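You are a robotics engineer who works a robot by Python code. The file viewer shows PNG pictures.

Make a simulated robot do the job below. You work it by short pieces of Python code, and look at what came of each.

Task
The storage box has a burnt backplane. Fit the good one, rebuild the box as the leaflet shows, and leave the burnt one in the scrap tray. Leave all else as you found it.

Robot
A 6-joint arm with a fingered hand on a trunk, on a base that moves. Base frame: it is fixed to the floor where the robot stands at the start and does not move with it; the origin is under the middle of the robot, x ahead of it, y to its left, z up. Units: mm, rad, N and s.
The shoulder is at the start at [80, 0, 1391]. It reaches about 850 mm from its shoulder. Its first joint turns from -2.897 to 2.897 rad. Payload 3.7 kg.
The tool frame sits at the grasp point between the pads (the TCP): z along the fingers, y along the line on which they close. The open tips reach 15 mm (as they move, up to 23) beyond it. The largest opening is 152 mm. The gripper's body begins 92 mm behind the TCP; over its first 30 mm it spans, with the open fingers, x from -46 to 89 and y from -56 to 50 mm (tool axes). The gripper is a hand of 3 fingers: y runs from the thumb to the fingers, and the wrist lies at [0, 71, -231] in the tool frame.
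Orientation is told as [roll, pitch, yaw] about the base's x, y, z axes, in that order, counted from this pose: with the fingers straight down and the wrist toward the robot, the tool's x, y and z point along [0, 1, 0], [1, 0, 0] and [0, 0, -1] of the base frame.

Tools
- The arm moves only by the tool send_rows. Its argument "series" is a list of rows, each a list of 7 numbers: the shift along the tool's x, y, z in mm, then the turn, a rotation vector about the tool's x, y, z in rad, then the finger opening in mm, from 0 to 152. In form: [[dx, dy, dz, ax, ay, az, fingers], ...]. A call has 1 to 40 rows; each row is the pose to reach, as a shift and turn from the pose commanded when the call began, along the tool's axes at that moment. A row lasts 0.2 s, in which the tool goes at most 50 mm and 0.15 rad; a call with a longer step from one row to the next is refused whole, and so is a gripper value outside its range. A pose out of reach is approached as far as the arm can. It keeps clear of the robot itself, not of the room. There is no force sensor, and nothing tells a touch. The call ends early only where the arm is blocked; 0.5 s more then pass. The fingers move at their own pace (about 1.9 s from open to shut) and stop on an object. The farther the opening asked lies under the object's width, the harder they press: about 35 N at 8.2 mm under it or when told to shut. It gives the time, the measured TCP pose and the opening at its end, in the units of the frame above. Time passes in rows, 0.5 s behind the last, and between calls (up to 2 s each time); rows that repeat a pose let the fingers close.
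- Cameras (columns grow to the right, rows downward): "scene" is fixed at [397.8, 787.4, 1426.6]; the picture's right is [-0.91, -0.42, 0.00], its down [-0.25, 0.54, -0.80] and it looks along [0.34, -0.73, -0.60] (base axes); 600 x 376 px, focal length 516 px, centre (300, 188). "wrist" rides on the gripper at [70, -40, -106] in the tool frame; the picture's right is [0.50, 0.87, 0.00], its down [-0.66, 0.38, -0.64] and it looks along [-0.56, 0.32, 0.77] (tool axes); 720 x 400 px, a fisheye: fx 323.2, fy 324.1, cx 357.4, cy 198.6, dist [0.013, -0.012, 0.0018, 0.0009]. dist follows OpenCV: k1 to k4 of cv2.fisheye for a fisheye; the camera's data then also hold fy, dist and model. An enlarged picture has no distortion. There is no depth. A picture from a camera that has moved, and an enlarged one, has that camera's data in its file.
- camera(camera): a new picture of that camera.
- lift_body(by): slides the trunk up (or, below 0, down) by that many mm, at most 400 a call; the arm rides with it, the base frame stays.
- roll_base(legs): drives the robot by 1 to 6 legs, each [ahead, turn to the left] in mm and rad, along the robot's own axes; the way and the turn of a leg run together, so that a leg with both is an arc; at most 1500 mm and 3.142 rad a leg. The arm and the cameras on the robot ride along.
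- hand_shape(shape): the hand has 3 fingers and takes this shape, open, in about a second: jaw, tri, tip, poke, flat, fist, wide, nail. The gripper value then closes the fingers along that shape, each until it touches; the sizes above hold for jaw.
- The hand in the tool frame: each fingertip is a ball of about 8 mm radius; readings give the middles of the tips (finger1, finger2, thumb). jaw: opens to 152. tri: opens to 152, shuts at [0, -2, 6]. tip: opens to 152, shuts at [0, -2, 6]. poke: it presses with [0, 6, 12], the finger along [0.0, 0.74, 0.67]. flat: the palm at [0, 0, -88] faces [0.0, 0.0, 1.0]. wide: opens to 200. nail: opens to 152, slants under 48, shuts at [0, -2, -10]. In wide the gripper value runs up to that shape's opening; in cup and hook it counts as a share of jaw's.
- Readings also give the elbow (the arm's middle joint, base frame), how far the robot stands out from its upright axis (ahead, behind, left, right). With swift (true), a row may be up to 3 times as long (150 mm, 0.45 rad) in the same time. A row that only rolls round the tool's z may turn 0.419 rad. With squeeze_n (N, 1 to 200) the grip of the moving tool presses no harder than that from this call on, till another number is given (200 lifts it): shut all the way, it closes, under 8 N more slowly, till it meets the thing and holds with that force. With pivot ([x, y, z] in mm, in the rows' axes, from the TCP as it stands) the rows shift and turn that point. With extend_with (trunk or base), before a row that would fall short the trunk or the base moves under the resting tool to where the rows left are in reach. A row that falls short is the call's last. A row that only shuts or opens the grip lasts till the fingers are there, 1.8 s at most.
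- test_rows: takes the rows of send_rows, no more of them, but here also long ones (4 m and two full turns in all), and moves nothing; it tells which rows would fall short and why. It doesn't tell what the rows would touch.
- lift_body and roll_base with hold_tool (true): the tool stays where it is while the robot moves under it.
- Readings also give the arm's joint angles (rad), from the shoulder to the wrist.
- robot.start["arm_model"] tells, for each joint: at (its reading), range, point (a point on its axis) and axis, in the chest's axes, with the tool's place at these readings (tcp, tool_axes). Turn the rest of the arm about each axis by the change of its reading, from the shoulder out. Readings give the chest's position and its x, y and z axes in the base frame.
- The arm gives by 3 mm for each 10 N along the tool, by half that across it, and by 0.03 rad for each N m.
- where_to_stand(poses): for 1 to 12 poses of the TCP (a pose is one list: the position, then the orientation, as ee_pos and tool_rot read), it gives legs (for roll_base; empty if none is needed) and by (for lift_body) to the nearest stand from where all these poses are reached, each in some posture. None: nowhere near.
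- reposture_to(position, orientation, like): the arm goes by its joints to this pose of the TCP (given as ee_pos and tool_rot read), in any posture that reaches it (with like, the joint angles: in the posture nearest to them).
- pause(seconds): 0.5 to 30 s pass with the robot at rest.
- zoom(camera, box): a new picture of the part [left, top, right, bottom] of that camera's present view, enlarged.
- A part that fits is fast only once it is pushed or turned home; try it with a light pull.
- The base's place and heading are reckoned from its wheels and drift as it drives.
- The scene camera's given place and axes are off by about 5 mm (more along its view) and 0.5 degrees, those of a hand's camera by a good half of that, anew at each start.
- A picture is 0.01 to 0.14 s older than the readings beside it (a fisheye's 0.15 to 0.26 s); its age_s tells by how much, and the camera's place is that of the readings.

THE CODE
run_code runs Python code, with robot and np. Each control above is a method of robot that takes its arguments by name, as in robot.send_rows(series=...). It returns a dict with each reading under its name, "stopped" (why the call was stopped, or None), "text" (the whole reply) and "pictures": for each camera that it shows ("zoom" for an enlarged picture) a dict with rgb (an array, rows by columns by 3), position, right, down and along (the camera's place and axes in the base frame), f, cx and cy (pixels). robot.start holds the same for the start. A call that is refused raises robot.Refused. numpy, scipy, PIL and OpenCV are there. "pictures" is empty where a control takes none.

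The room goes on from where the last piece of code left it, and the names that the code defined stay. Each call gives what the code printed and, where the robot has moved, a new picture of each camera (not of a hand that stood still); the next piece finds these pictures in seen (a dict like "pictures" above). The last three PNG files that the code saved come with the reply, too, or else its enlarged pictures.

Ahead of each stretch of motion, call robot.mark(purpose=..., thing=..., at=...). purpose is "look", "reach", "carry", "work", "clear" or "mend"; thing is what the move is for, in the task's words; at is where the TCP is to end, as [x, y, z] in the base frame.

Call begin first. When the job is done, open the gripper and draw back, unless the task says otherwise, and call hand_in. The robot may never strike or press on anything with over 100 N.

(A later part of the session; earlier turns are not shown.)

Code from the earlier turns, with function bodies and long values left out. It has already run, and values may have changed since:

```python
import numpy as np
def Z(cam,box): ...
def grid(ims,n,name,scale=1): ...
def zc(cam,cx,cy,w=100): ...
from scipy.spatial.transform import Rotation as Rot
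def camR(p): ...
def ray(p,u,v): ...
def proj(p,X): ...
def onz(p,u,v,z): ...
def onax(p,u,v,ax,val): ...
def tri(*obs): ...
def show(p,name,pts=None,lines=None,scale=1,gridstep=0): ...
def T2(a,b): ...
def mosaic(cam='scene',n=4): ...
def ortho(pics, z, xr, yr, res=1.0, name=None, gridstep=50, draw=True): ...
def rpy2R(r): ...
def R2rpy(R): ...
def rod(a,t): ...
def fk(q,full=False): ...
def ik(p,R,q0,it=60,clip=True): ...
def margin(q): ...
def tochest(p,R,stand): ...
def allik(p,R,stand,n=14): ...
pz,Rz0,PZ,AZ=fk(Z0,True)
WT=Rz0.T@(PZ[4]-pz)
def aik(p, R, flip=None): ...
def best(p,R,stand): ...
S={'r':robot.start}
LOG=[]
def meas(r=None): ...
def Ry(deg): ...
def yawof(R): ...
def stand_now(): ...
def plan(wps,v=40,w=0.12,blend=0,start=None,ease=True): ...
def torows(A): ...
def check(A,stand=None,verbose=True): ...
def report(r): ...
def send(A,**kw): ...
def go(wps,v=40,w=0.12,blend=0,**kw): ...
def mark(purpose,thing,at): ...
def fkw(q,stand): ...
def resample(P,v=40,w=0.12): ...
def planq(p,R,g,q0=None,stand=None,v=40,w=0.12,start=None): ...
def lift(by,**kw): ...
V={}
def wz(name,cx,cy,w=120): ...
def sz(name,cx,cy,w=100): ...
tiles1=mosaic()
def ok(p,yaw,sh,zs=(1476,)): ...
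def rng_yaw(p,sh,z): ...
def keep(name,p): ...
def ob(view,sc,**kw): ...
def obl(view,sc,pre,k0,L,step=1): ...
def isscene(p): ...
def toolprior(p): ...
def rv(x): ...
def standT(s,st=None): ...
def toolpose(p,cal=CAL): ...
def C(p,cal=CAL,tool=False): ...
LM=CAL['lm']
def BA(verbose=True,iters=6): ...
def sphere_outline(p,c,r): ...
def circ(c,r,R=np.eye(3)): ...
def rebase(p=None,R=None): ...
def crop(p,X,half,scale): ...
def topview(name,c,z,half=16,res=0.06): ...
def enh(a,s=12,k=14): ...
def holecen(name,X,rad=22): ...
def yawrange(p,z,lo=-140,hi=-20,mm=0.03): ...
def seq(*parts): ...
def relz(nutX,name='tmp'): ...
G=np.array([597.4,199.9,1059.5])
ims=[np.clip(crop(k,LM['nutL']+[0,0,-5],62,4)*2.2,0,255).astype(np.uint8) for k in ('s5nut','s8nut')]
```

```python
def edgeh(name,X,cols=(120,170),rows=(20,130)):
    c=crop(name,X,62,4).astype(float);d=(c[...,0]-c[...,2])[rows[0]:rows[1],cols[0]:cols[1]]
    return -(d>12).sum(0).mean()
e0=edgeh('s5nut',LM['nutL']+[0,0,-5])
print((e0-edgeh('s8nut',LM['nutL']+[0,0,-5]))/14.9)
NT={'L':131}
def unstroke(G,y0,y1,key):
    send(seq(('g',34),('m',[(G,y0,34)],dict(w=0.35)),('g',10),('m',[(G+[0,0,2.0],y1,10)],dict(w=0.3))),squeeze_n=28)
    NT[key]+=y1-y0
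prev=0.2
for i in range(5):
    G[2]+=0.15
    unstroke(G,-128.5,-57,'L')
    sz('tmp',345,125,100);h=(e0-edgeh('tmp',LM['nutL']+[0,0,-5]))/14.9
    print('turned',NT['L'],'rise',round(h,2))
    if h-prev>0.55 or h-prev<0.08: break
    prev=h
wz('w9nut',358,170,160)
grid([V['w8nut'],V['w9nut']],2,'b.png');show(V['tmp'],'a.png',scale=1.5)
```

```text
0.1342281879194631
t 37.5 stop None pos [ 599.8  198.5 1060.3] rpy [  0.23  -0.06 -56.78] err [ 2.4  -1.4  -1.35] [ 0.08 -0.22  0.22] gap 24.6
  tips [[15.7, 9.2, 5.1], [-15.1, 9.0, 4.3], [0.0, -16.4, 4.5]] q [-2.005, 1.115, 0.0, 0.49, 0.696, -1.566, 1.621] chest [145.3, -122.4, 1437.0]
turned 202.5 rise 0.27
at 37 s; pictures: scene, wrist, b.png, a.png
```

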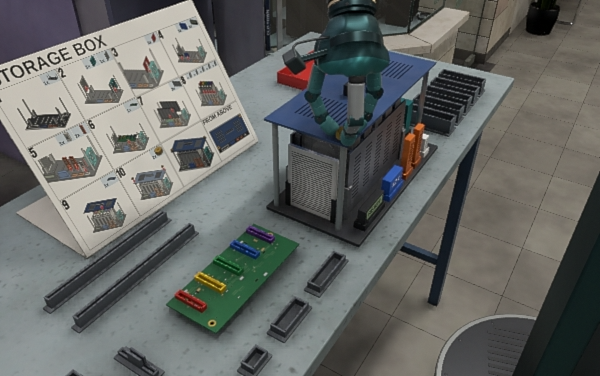

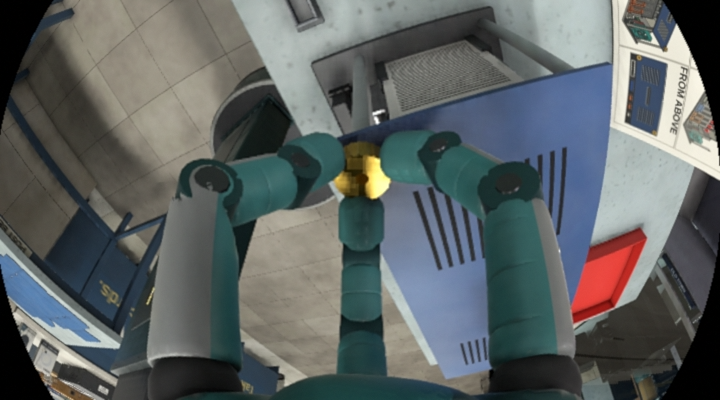

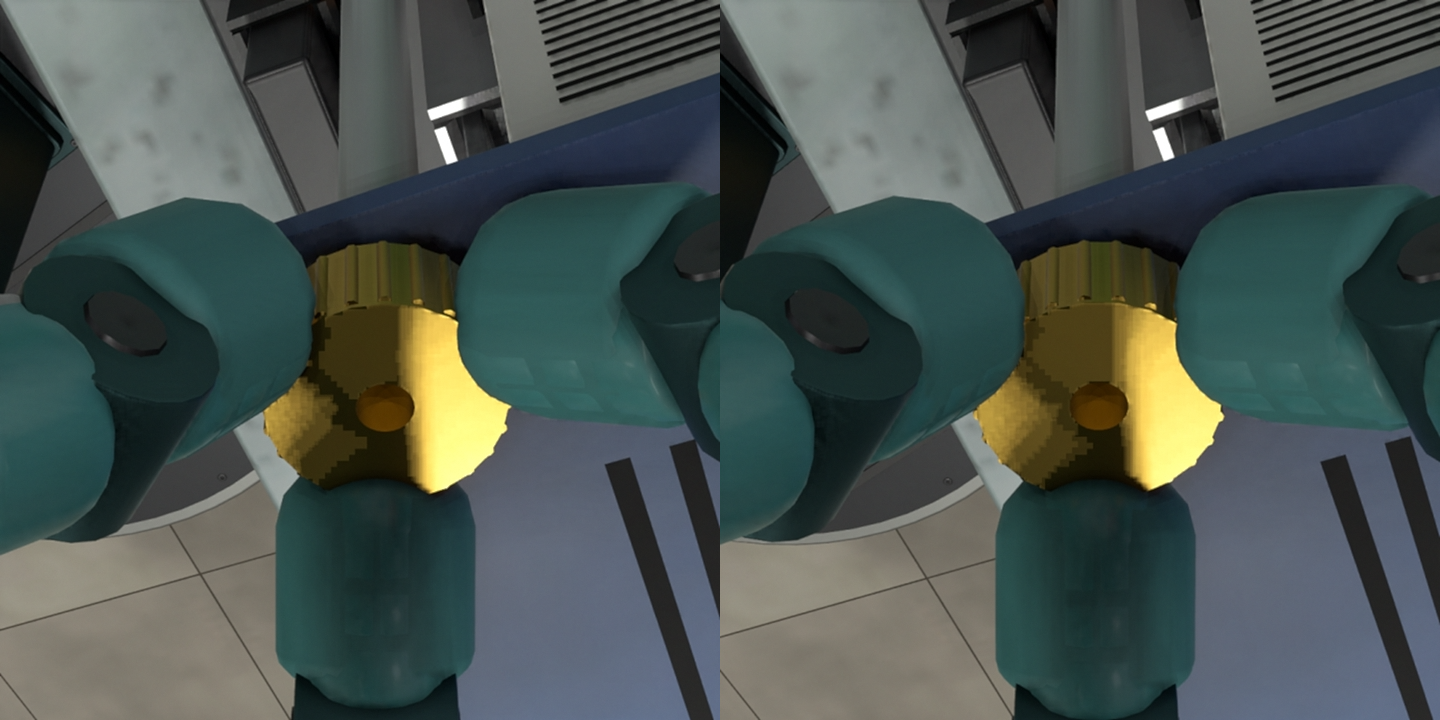

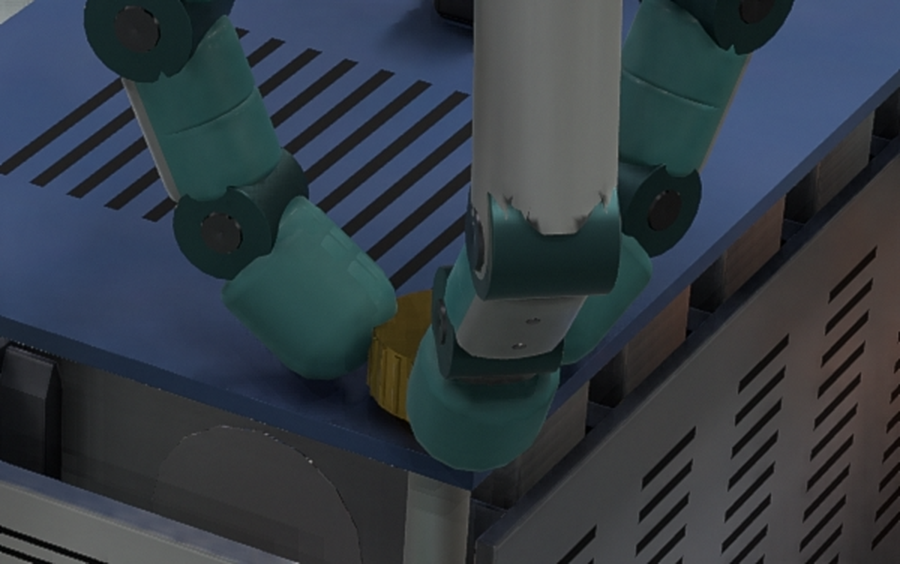

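```python
G[:2]=[598.4,199.1]
prev=0.27
for i in range(5):
    G[2]+=0.13
    unstroke(G,-128.5,-57,'L')
    sz('tmp',345,125,100);h=(e0-edgeh('tmp',LM['nutL']+[0,0,-5]))/14.9
    print('turned',NT['L'],'rise',round(h,2))
    if h-prev>0.4 or h-prev<0.05: break
    prev=h
wz('w9nut',358,170,160)
grid([V['w8nut'],V['w9nut']],2,'b.png');show(V['tmp'],'a.png',scale=1.5)
```

```text
t 42.3 stop None pos [ 598.8  197.9 1060. ] rpy [  0.11  -0.06 -56.95] err [ 0.4  -1.2  -1.78] [ 0.01 -0.13  0.05] gap 23.5
  tips [[14.0, 8.1, 4.9], [-15.2, 8.9, 5.5], [-0.2, -17.9, 4.8]] q [-2.004, 1.117, 0.0, 0.485, 0.696, -1.564, 1.62] chest [145.0, -119.8, 1437.0]
turned 274.0 rise 0.46
t 46.9 stop None pos [ 598.8  198.  1059.8] rpy [ -0.06   0.17 -56.84] err [ 0.4  -1.1  -2.11] [0.11 0.14 0.16] gap 22.7
  tips [[14.0, 8.1, 4.9], [-15.2, 8.9, 5.5], [0.1, -17.3, 4.2]] q [-2.002, 1.129, 0.0, 0.456, 0.702, -1.557, 1.609] chest [145.2, -120.0, 1436.9]
turned 345.5 rise 0.61
t 51.7 stop None pos [ 598.7  198.3 1060.3] rpy [  0.17  -0.17 -56.89] err [ 0.3  -0.8  -1.74] [-0.05 -0.24  0.11] gap 22.9
  tips [[14.0, 8.1, 4.9], [-15.2, 8.9, 5.5], [0.1, -17.3, 4.2]] q [-2.005, 1.117, 0.0, 0.485, 0.695, -1.564, 1.62] chest [145.2, -120.3, 1436.9]
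turned 417.0 rise 0.73
t 56.5 stop None pos [ 598.5  198.2 1060.2] rpy [  0.11  -0.11 -56.95] err [ 0.1  -0.9  -1.97] [-0.03 -0.16  0.05] gap 23.7
  tips [[15.3, 7.4, 5.5], [-15.2, 8.9, 5.5], [0.1, -17.3, 4.2]] q [-2.004, 1.121, 0.0, 0.475, 0.696, -1.562, 1.618] chest [144.9, -119.9, 1436.9]
turned 488.5 rise 0.89
t 61.3 stop None pos [ 599.   198.3 1060.4] rpy [ -0.11   0.06 -56.95] err [ 0.6 -0.8 -1.9] [-0.01  0.13  0.05] gap 23.7
  tips [[13.3, 7.9, 4.8], [-15.2, 8.9, 5.5], [0.1, -17.3, 4.2]] q [-2.002, 1.127, 0.0, 0.463, 0.7, -1.559, 1.611] chest [145.2, -119.9, 1436.9]
turned 560.0 rise 1.04
at 61 s; pictures: scene, wrist, b.png, a.png
```

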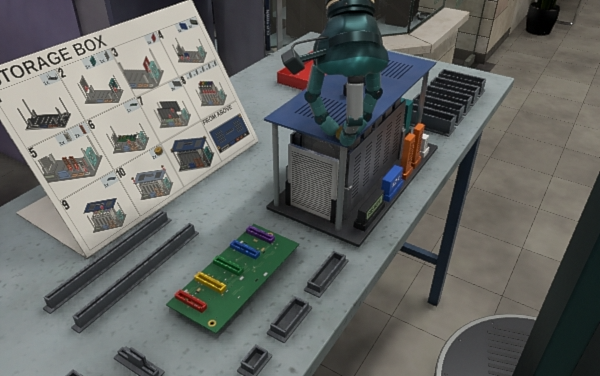

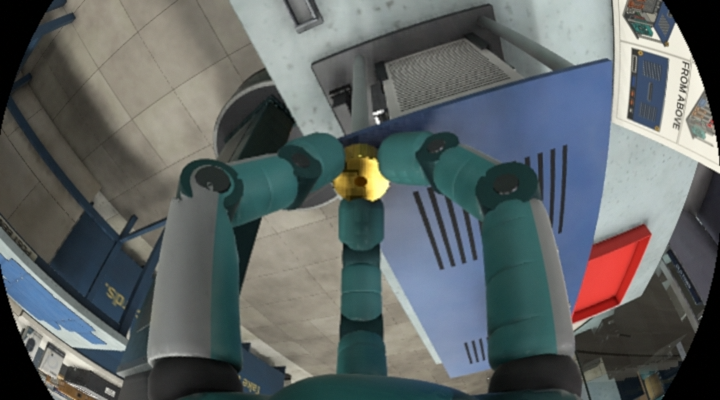

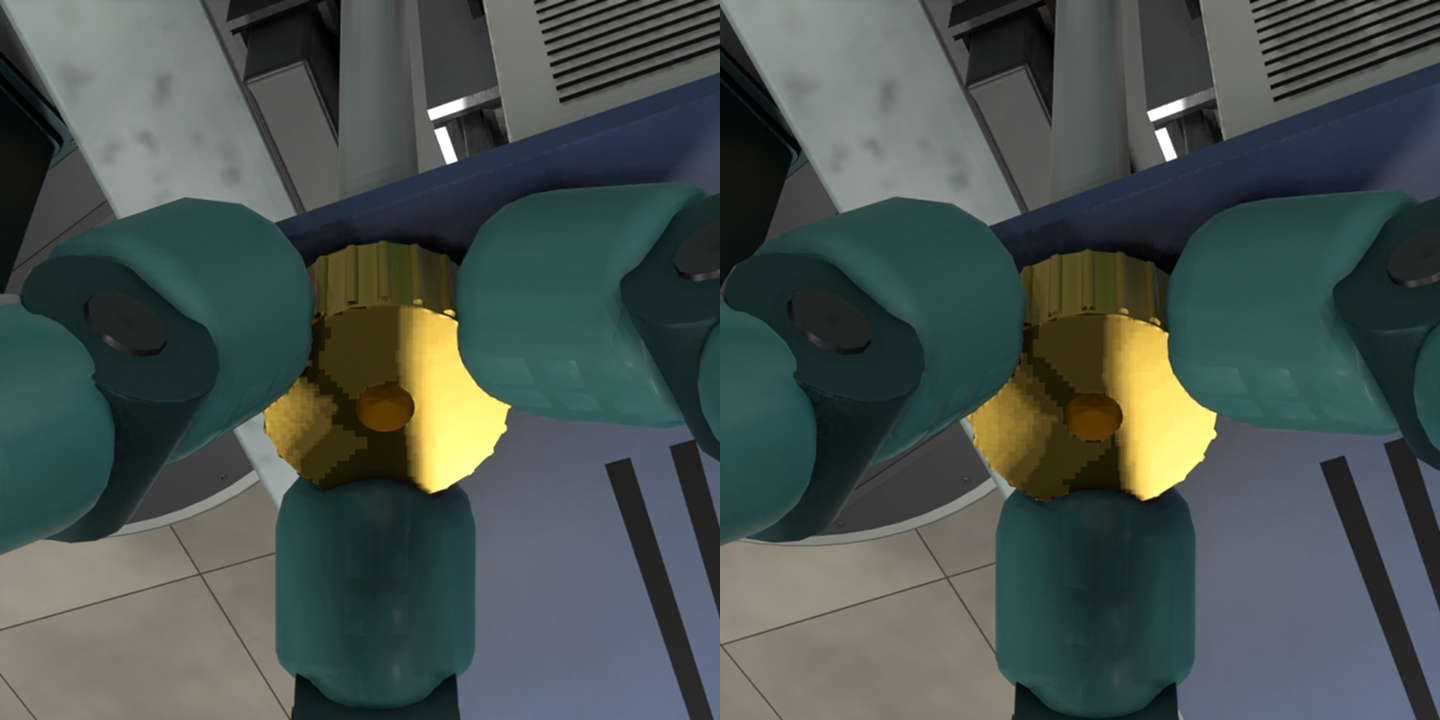

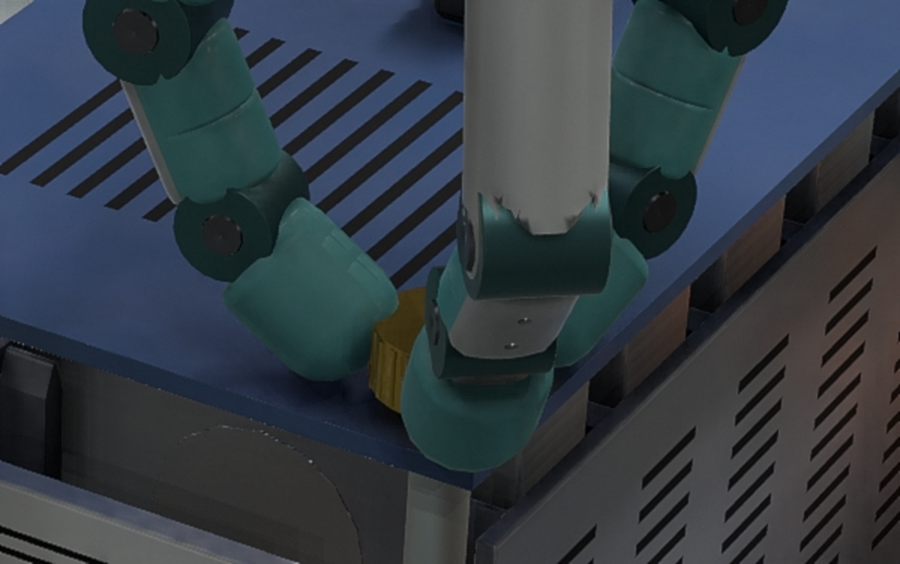

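```python
def report(r):
    S['r']=r;p,R=meas(r);pc,Rc=S['cmd']
    LOG.append((r['t'],p,R,pc.copy(),Rc.copy(),r['joint angles']))
    print('t',r['t'],r['stopped'] or '','pos',p,'yaw %.1f'%yawof(R),'err',(p-pc).round(1),np.degrees(Rot.from_matrix(R@Rc.T).as_rotvec()).round(1),'gap',r['finger_gap'],'trunk',r['chest position'][2])
    if S.get('vb'): print('  tips',r['fingertips'],'q',r['joint angles'])
for i in range(8):
    G[2]+=0.15
    unstroke(G,-128.5,-57,'L')
    sz('tmp',345,125,100);h=(e0-edgeh('tmp',LM['nutL']+[0,0,-5],(115,150),(0,130))+edgeh('s5nut',LM['nutL']+[0,0,-5],(115,150),(0,130))-e0)/14.9
    print('turned',NT['L'],'rise',round(h,2))
    if i>0 and (h-prev>0.4 or h-prev<0.05) or h>prev+0.7: break
    prev=h
wz('w9nut',358,170,160)
show(V['tmp'],'a.png',scale=1.5)
```

```text
t 66.2  pos [ 599.5  198.9 1062. ] yaw -57.0 err [ 1.1 -0.2 -0.5] [-0.1  0.1  0. ] gap 23.3 trunk 1436.9
turned 631.5 rise 1.17
t 70.8  pos [ 599.9  198.9 1061.6] yaw -57.0 err [ 1.5 -0.2 -1. ] [-0.1  0.1  0. ] gap 23.0 trunk 1436.9
turned 703.0 rise 1.3
t 75.4  pos [ 598.8  200.2 1060.4] yaw -56.9 err [ 0.4  1.1 -2.4] [-0.2  0.1  0.1] gap 23.9 trunk 1437.0
turned 774.5 rise 1.43
t 80.3  pos [ 598.9  199.9 1061.9] yaw -56.7 err [ 0.5  0.8 -1. ] [ 0.2 -0.2  0.3] gap 17.9 trunk 1437.0
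turned 846.0 rise 1.61
t 85.1  pos [ 599.3  199.7 1061.9] yaw -56.7 err [ 0.9  0.6 -1.2] [-0.2 -0.   0.3] gap 20.4 trunk 1436.5
turned 917.5 rise 1.73
t 89.9  pos [ 599.4  199.5 1061.5] yaw -56.9 err [ 1.   0.4 -1.7] [-0.2  0.1  0.1] gap 22.5 trunk 1436.5
turned 989.0 rise 1.92
t 94.7  pos [ 599.2  199.6 1062. ] yaw -56.9 err [ 0.8  0.5 -1.4] [-0.   0.1  0.1] gap 23.1 trunk 1436.5
turned 1060.5 rise 2.1
t 99.5  pos [ 597.8  198.4 1063.5] yaw -57.0 err [-0.6 -0.7 -0. ] [-0.1  0.1 -0. ] gap 23.8 trunk 1436.5
turned 1132.0 rise 2.06
at 99 s; pictures: scene, wrist, a.png
```

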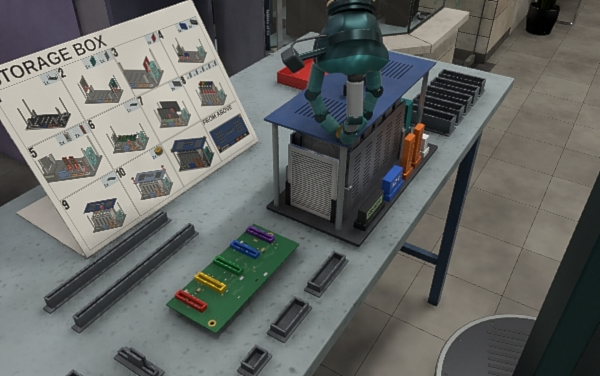

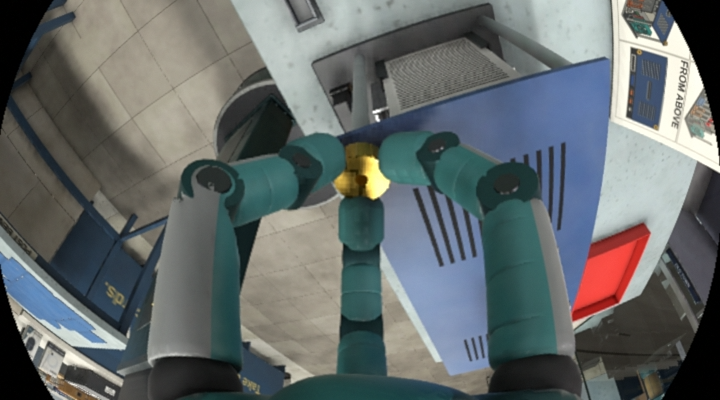

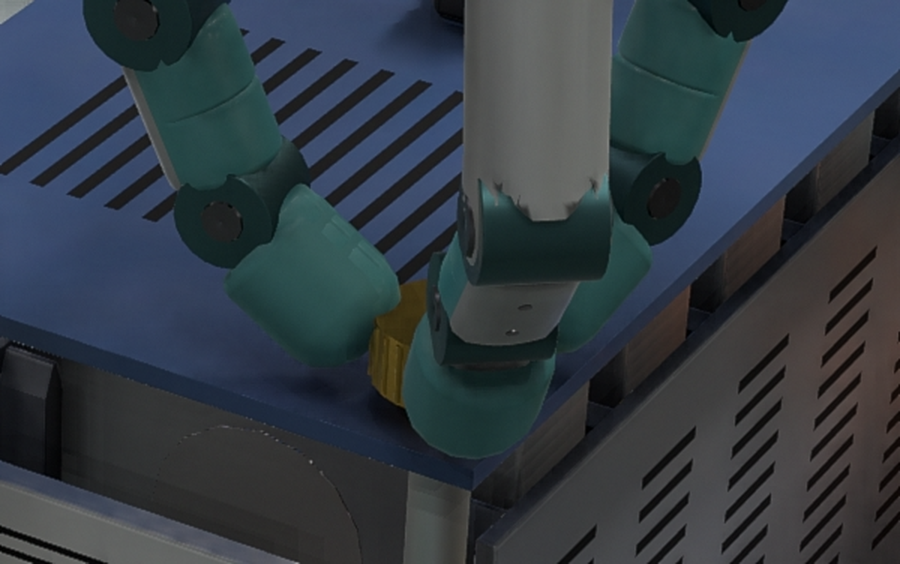

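```python
p0=S['cmd'][0].copy()
mark('carry','near lid nut',p0+[0,0,4])
go([(p0+[0,0,4],)],v=2)
e=S['r']['ee_pos'][2]-S['cmd'][0][2]
if e>-1.6:
    go([(p0+[0,0,24],)],v=8)
show(sz('s10',345,120,100),'a.png',scale=2)
show(wz('w10',358,150,160),'b.png',scale=1.5)
```

```text
t 100.2  pos [ 600.1  200.3 1064.4] yaw -57.1 err [ 1.7  1.2 -3.1] [-0.3  0.2 -0.1] gap 23.4 trunk 1437.0
at 100 s; pictures: scene, wrist, a.png, b.png
```

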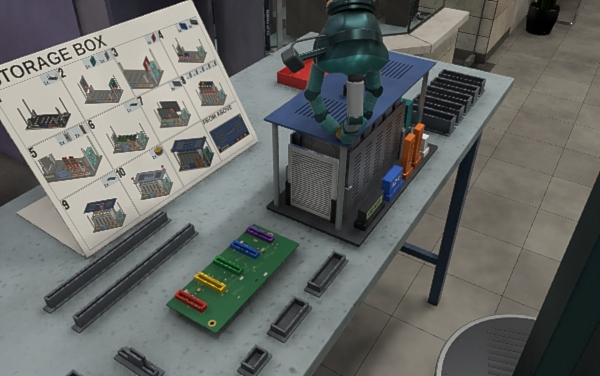

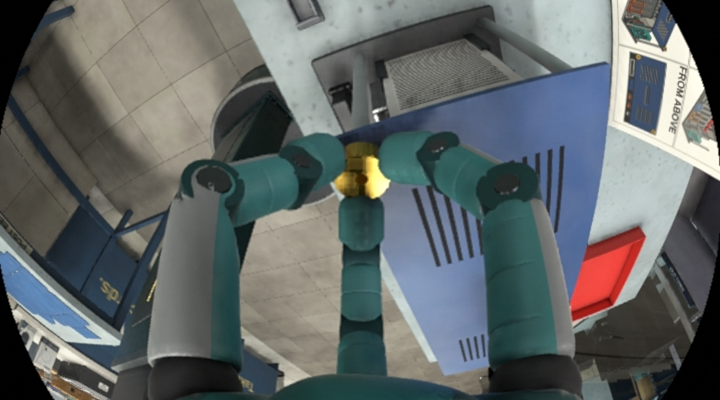

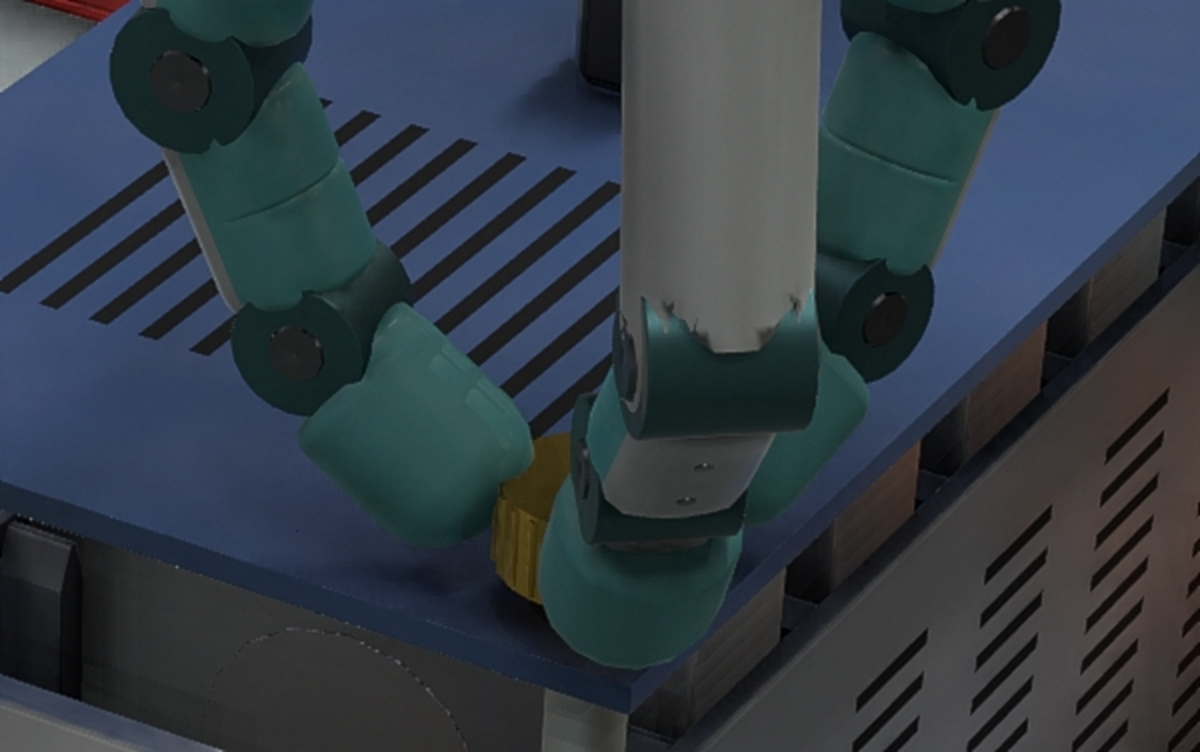

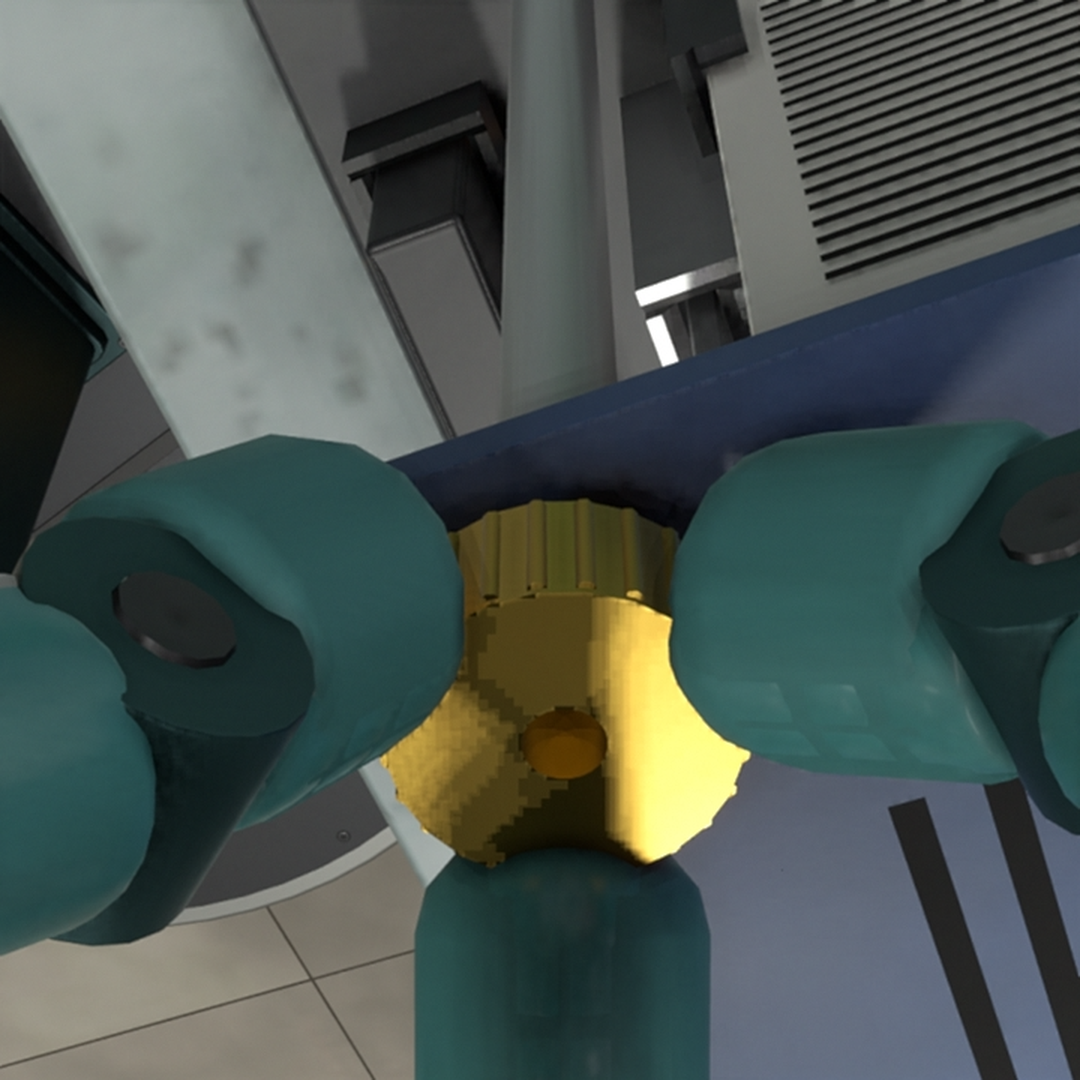

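```python
def lowedge(name,X,cols=(55,95),rows=(200,470)):
    c=crop(name,X,62,4).astype(float);d=(c[...,0]-c[...,2])[rows[0]:rows[1],cols[0]:cols[1]]
    return (d>10).sum(0).mean()
XL=LM['nutL']+[0,0,-5]
l0=lowedge('s3nut',XL)
for k in ('s5nut','s8nut','tmp','s10'): print(k,(l0-lowedge(k,XL))/14.9)
prev=(l0-lowedge('s10',XL))/14.9
G[:]=[598.7,199.1,1060.6]
mark('work','near lid nut',G)
def unstroke(G,y0,y1,key,up=2.0):
    send(seq(('g',34),('m',[(G,y0,34)],dict(w=0.4)),('g',10),('m',[(G+[0,0,up],y1,10)],dict(w=0.35))),squeeze_n=25)
    NT[key]+=y1-y0
for i in range(11):
    G[2]+=0.15
    unstroke(G,-128.5,-57,'L',2.3)
    sz('tmp',345,125,100);h=(l0-lowedge('tmp',XL))/14.9
    print('turned',NT['L'],'rise',round(h,2))
    if h-prev>0.45 or h-prev<0.02: break
    prev=h
show(V['tmp'],'a.png',scale=1.5)
```

```text
s5nut -0.04697986577181323
s8nut 0.12416107382550297
tmp 2.505033557046979
s10 2.5352348993288594
t 104.6  pos [ 599.4  198.3 1061.5] yaw -56.9 err [ 0.7 -0.8 -1.5] [-0.1  0.4  0.1] gap 24.4 trunk 1437.1
turned 1203.5 rise 2.69
t 109.0  pos [ 599.4  200.1 1062.8] yaw -57.0 err [ 0.7  1.  -0.4] [ 0.  0. -0.] gap 23.3 trunk 1437.4
turned 1275.0 rise 2.83
t 113.5  pos [ 599.3  200.1 1062.5] yaw -56.8 err [ 0.6  1.  -0.9] [-0.1 -0.   0.2] gap 23.3 trunk 1437.4
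turned 1346.5 rise 3.02
t 118.2  pos [ 599.1  199.6 1062.3] yaw -57.0 err [ 0.4  0.5 -1.2] [-0.  -0.2  0. ] gap 23.9 trunk 1437.4
turned 1418.0 rise 3.15
t 122.8  pos [ 599.   197.1 1065.8] yaw -57.0 err [ 0.3 -2.   2.1] [0.1 0.  0. ] gap 24.0 trunk 1437.5
turned 1489.5 rise 7.94
at 123 s; pictures: scene, wrist, a.png
```

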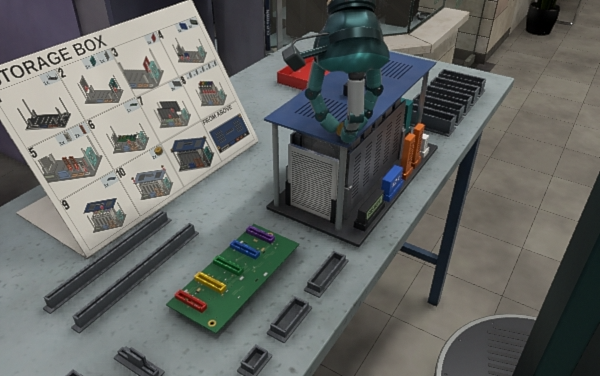

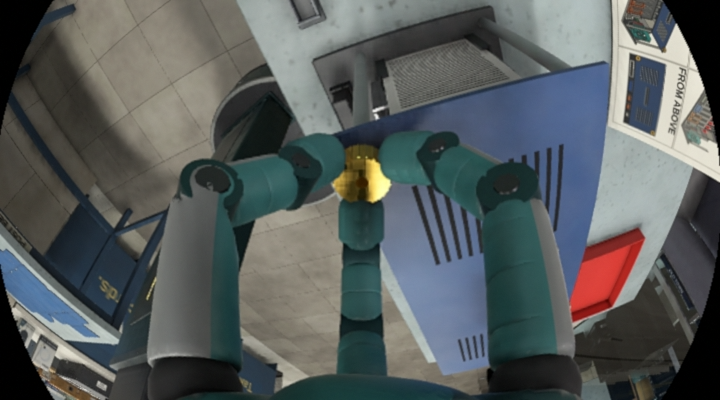

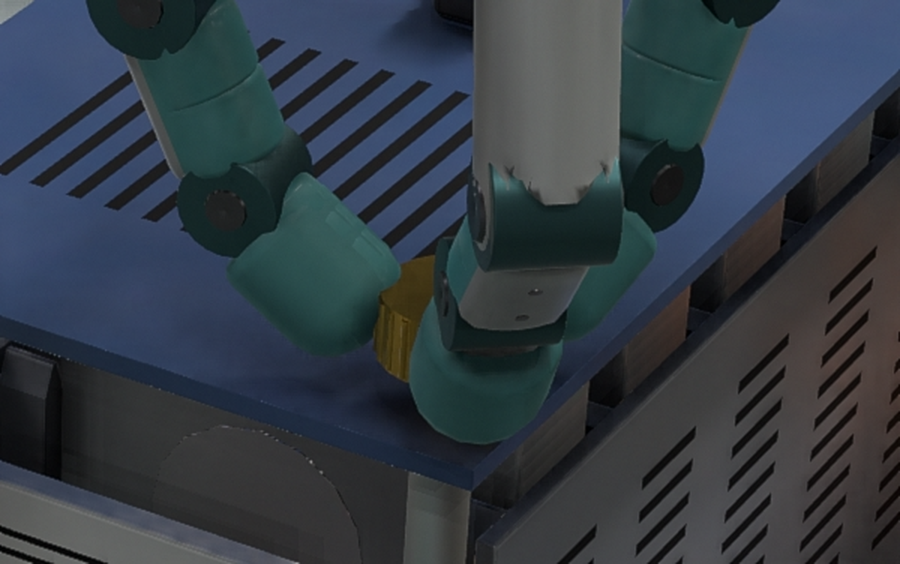

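```python
YAW=np.radians(-6.3);UH=np.array([np.cos(YAW),np.sin(YAW),0]);VH=np.array([-np.sin(YAW),np.cos(YAW),0])
h=C('s_hold');ZT=858.5
for b in [(981,337),(905,434),(825,538),(738,648)]: print(onz(h,b[0]/2,b[1]/2,ZT+3))
ortho([C(dict(t,stand=0)) for t in tiles1],ZT,(380,1000),(-650,100),0.6,'a.png',50)
p1=S['cmd'][0]+[0,0,40]
st=stand_now();q1,_=best(p1,S['cmd'][1],st)
A=plan([(p1,)],v=15);A2=planq([520,-440,1030],-150,10,q0=q1,start=(p1,S['cmd'][1]))
for p,R,g in A2: print(p,np.degrees(R2rpy(R)))
check(A2)
```

```text
[ 484.56 -423.16  861.5 ]
[ 490.52 -367.79  861.5 ]
[ 496.25 -312.18  861.5 ]
[ 502.36 -256.84  861.5 ]
[ 608.56  185.6  1101.27] [ -0.    -0.02 -58.91]
[ 625.98  159.25 1096.82] [ -0.01  -0.06 -62.55]
[ 644.27  126.89 1091.67] [ -0.02  -0.09 -66.85]
[ 660.09   93.24 1086.63] [ -0.03  -0.13 -71.19]
[ 673.3    58.47 1081.7 ] [ -0.03  -0.16 -75.57]
[ 683.78   22.76 1076.89] [ -0.04  -0.19 -80.  ]
[ 691.47  -13.66 1072.21] [ -0.04  -0.21 -84.48]
[ 696.28  -50.6  1067.67] [ -0.04  -0.23 -89.01]
[ 698.13  -87.82 1063.29] [ -0.04  -0.25 -93.6 ]
[ 696.97 -125.08 1059.07] [ -0.04  -0.26 -98.26]
[ 692.75 -162.15 1055.03] [  -0.04   -0.27 -102.98]
[ 685.44 -198.75 1051.19] [  -0.04   -0.27 -107.78]
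[ 675.04 -234.62 1047.56] [  -0.04   -0.26 -112.67]
[ 661.57 -269.47 1044.16] [  -0.03   -0.25 -117.64]
[ 645.07 -303.02 1041.01] [  -0.03   -0.23 -122.72]
[ 625.56 -334.94 1038.14] [  -0.02   -0.2  -127.91]
[ 603.17 -364.94 1035.57] [  -0.02   -0.17 -133.21]
[ 577.99 -392.66 1033.33] [  -0.01   -0.12 -138.66]
[ 550.21 -417.8  1031.46] [  -0.01   -0.07 -144.25]
[ 529.29 -433.66 1030.39] [  -0.     -0.02 -148.26]
[ 520. -440. 1030.] [   0.   -0. -150.]
Traceback (most recent call last):
  File "code41", line 9, in <module>
    check(A2)
    ~~~~~^^^^
  File "code14", line 37, in check
    q,m=best(p,R,stand);ms.append(m);qs.append(q)
        ~~~~^^^^^^^^^^^
  File "code11", line 20, in best
    S=aik(*tochest(p,R,stand))
  File "code11", line 8, in aik
    e=np.arccos(c);q4=e+A1-A2
                      ~~~~^~~
ValueError: setting an array element with a sequence. The requested array has an inhomogeneous shape after 2 dimensions. The detected shape was (21, 3) + inhomogeneous part.
at 123 s; pictures: a.png
```

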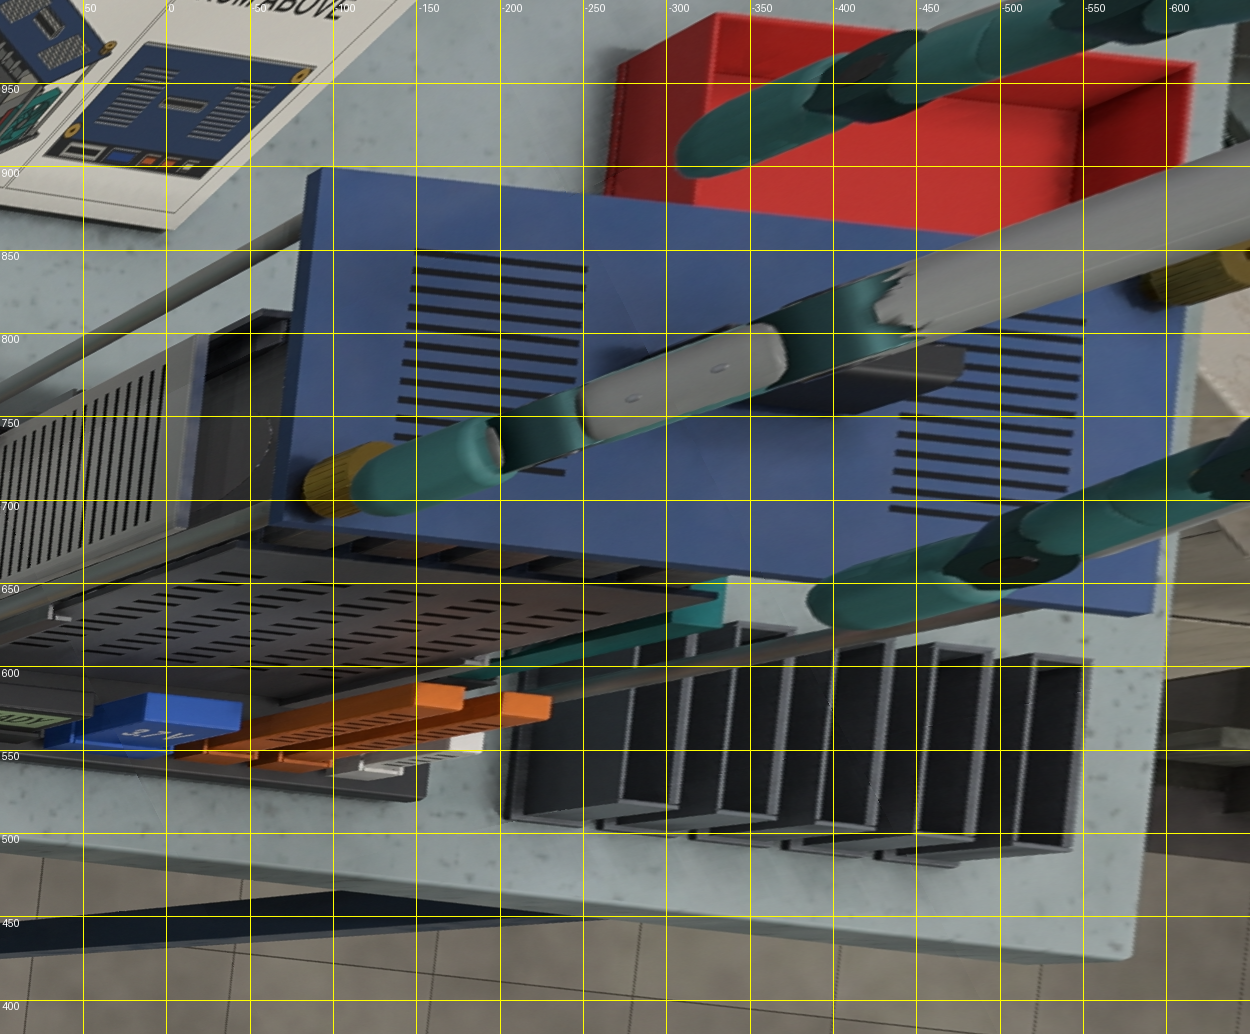

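```python
_A1=np.arctan2(35.05,341.3);_A2=np.arctan2(-35.07,261.68);_L1,_L2,_WT,_Rz0=343.1,264.0,WT.copy(),Rz0.copy()
def aik(p,R):
    w=np.array(p)+R@_WT-np.array([80,-0.15,0.1])
    r=np.hypot(w[0],w[1]);D=np.linalg.norm(w)
    c=(D*D-_L1*_L1-_L2*_L2)/(2*_L1*_L2)
    if abs(c)>1: return []
    e=np.arccos(c);q4=e+_A1-_A2
    q1=-np.arctan2(w[1],w[0])
    q2=np.arctan2(r,-w[2])-np.arctan2(_L2*np.sin(e),_L1+_L2*np.cos(e))-_A1
    R3=rod([0,0,-1],q1)@rod([0,-1,0],q2+q4)
    M=R3.T@R@_Rz0.T;out=[]
    for s in (1,-1):
        b=s*np.arccos(np.clip(M[2,2],-1,1))
        a=np.arctan2(s*M[1,2],s*M[0,2]);g=np.arctan2(s*M[2,1],-s*M[2,0])
        q=np.array([q1,q2,0,q4,-a,-b,-g]);out.append((q,margin(q)))
    return out
def check(A,stand=None,verbose=True):
    stand=stand or stand_now();ms=[];qs=[]
    for p,R,g in A:
        q,m=best(p,R,stand);ms.append(m);qs.append(q)
    jump=max([np.abs(a-b).max() for a,b in zip(qs,qs[1:]) if a is not None and b is not None]+[0])
    if verbose: print('rows',len(A),'min margin %.2f at %d'%(min(ms),np.argmin(ms)),'max joint step %.2f'%jump)
    return min(ms)>0.015 and jump<0.7
p1=S['cmd'][0]+[0,0,38]
A=seq(('m',[(p1,),([660,60,1105],-80),([680,-130,1100],-102),([630,-320,1060],-130),([510,-500,975],-160),([495,-525,930],-165)],dict(blend=1.2,v=42)))
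for p,R,g in A[:6]: print(p)
if check(A):
    mark('carry','near lid nut',A[-1][0]);send(A)
    show(wz('w11',358,150,260),'a.png',scale=1.5)
```

```text
[ 598.7   199.1  1081.98]
[ 607.8   178.45 1094.53]
[ 621.16  148.15 1102.88]
[ 637.58  110.88 1103.77]
[ 651.72   73.   1104.3 ]
[ 661.5    33.97 1104.13]
rows 23 min margin 0.13 at 10 max joint step 0.17
t 128.6  pos [ 494.1 -526.6  931.7] yaw -164.9 err [-0.9 -1.6  1.7] [ 0.2 -0.2  0.1] gap 24.2 trunk 1437.5
at 129 s; pictures: scene, wrist, a.png
```

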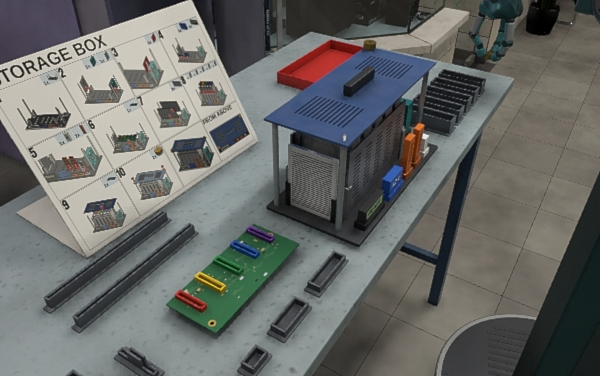

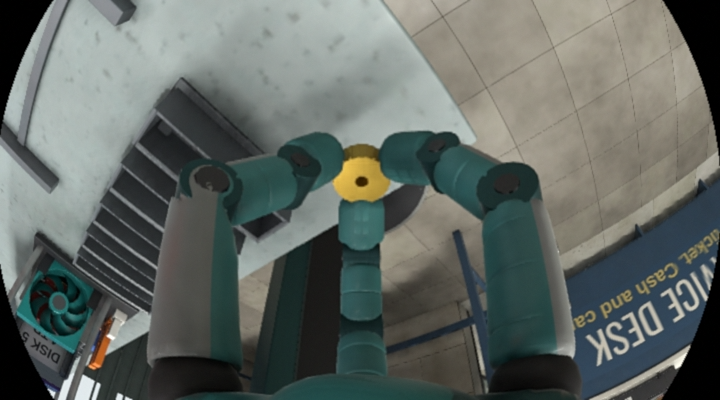

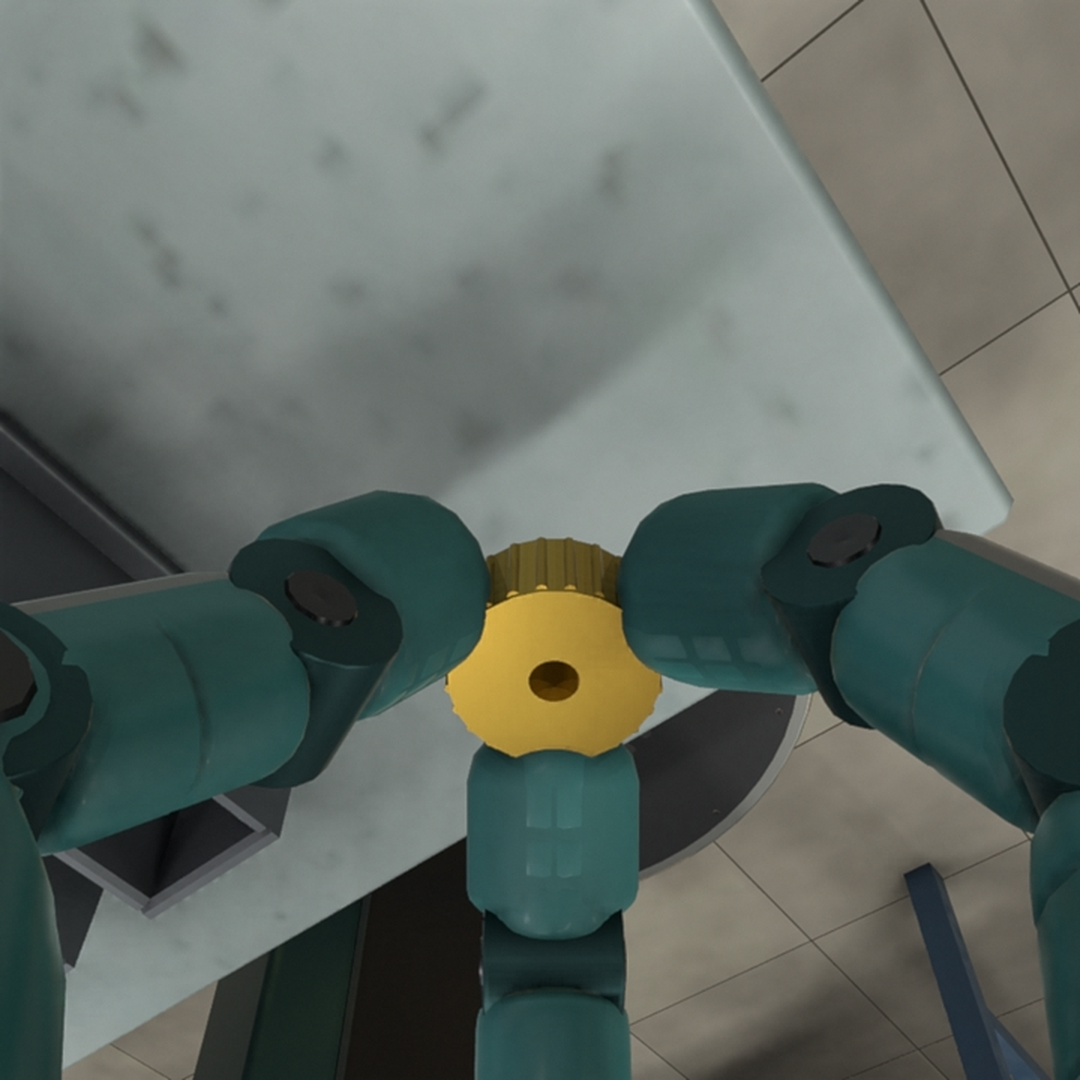

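```python
tiles2=mosaic()
show(wz('w11h',170,150,120),'a.png',scale=1.5);print(V['w11h']['f'])
show(sz('s11h',452,90,110),'b.png',scale=2)
keep('w11full',seen['wrist'])
ortho([C('w11full')],ZT,(400,900),(-650,-100),0.5,'c.png',50)
```

```text
1267.9
at 129 s; pictures: a.png, b.png, c.png
```

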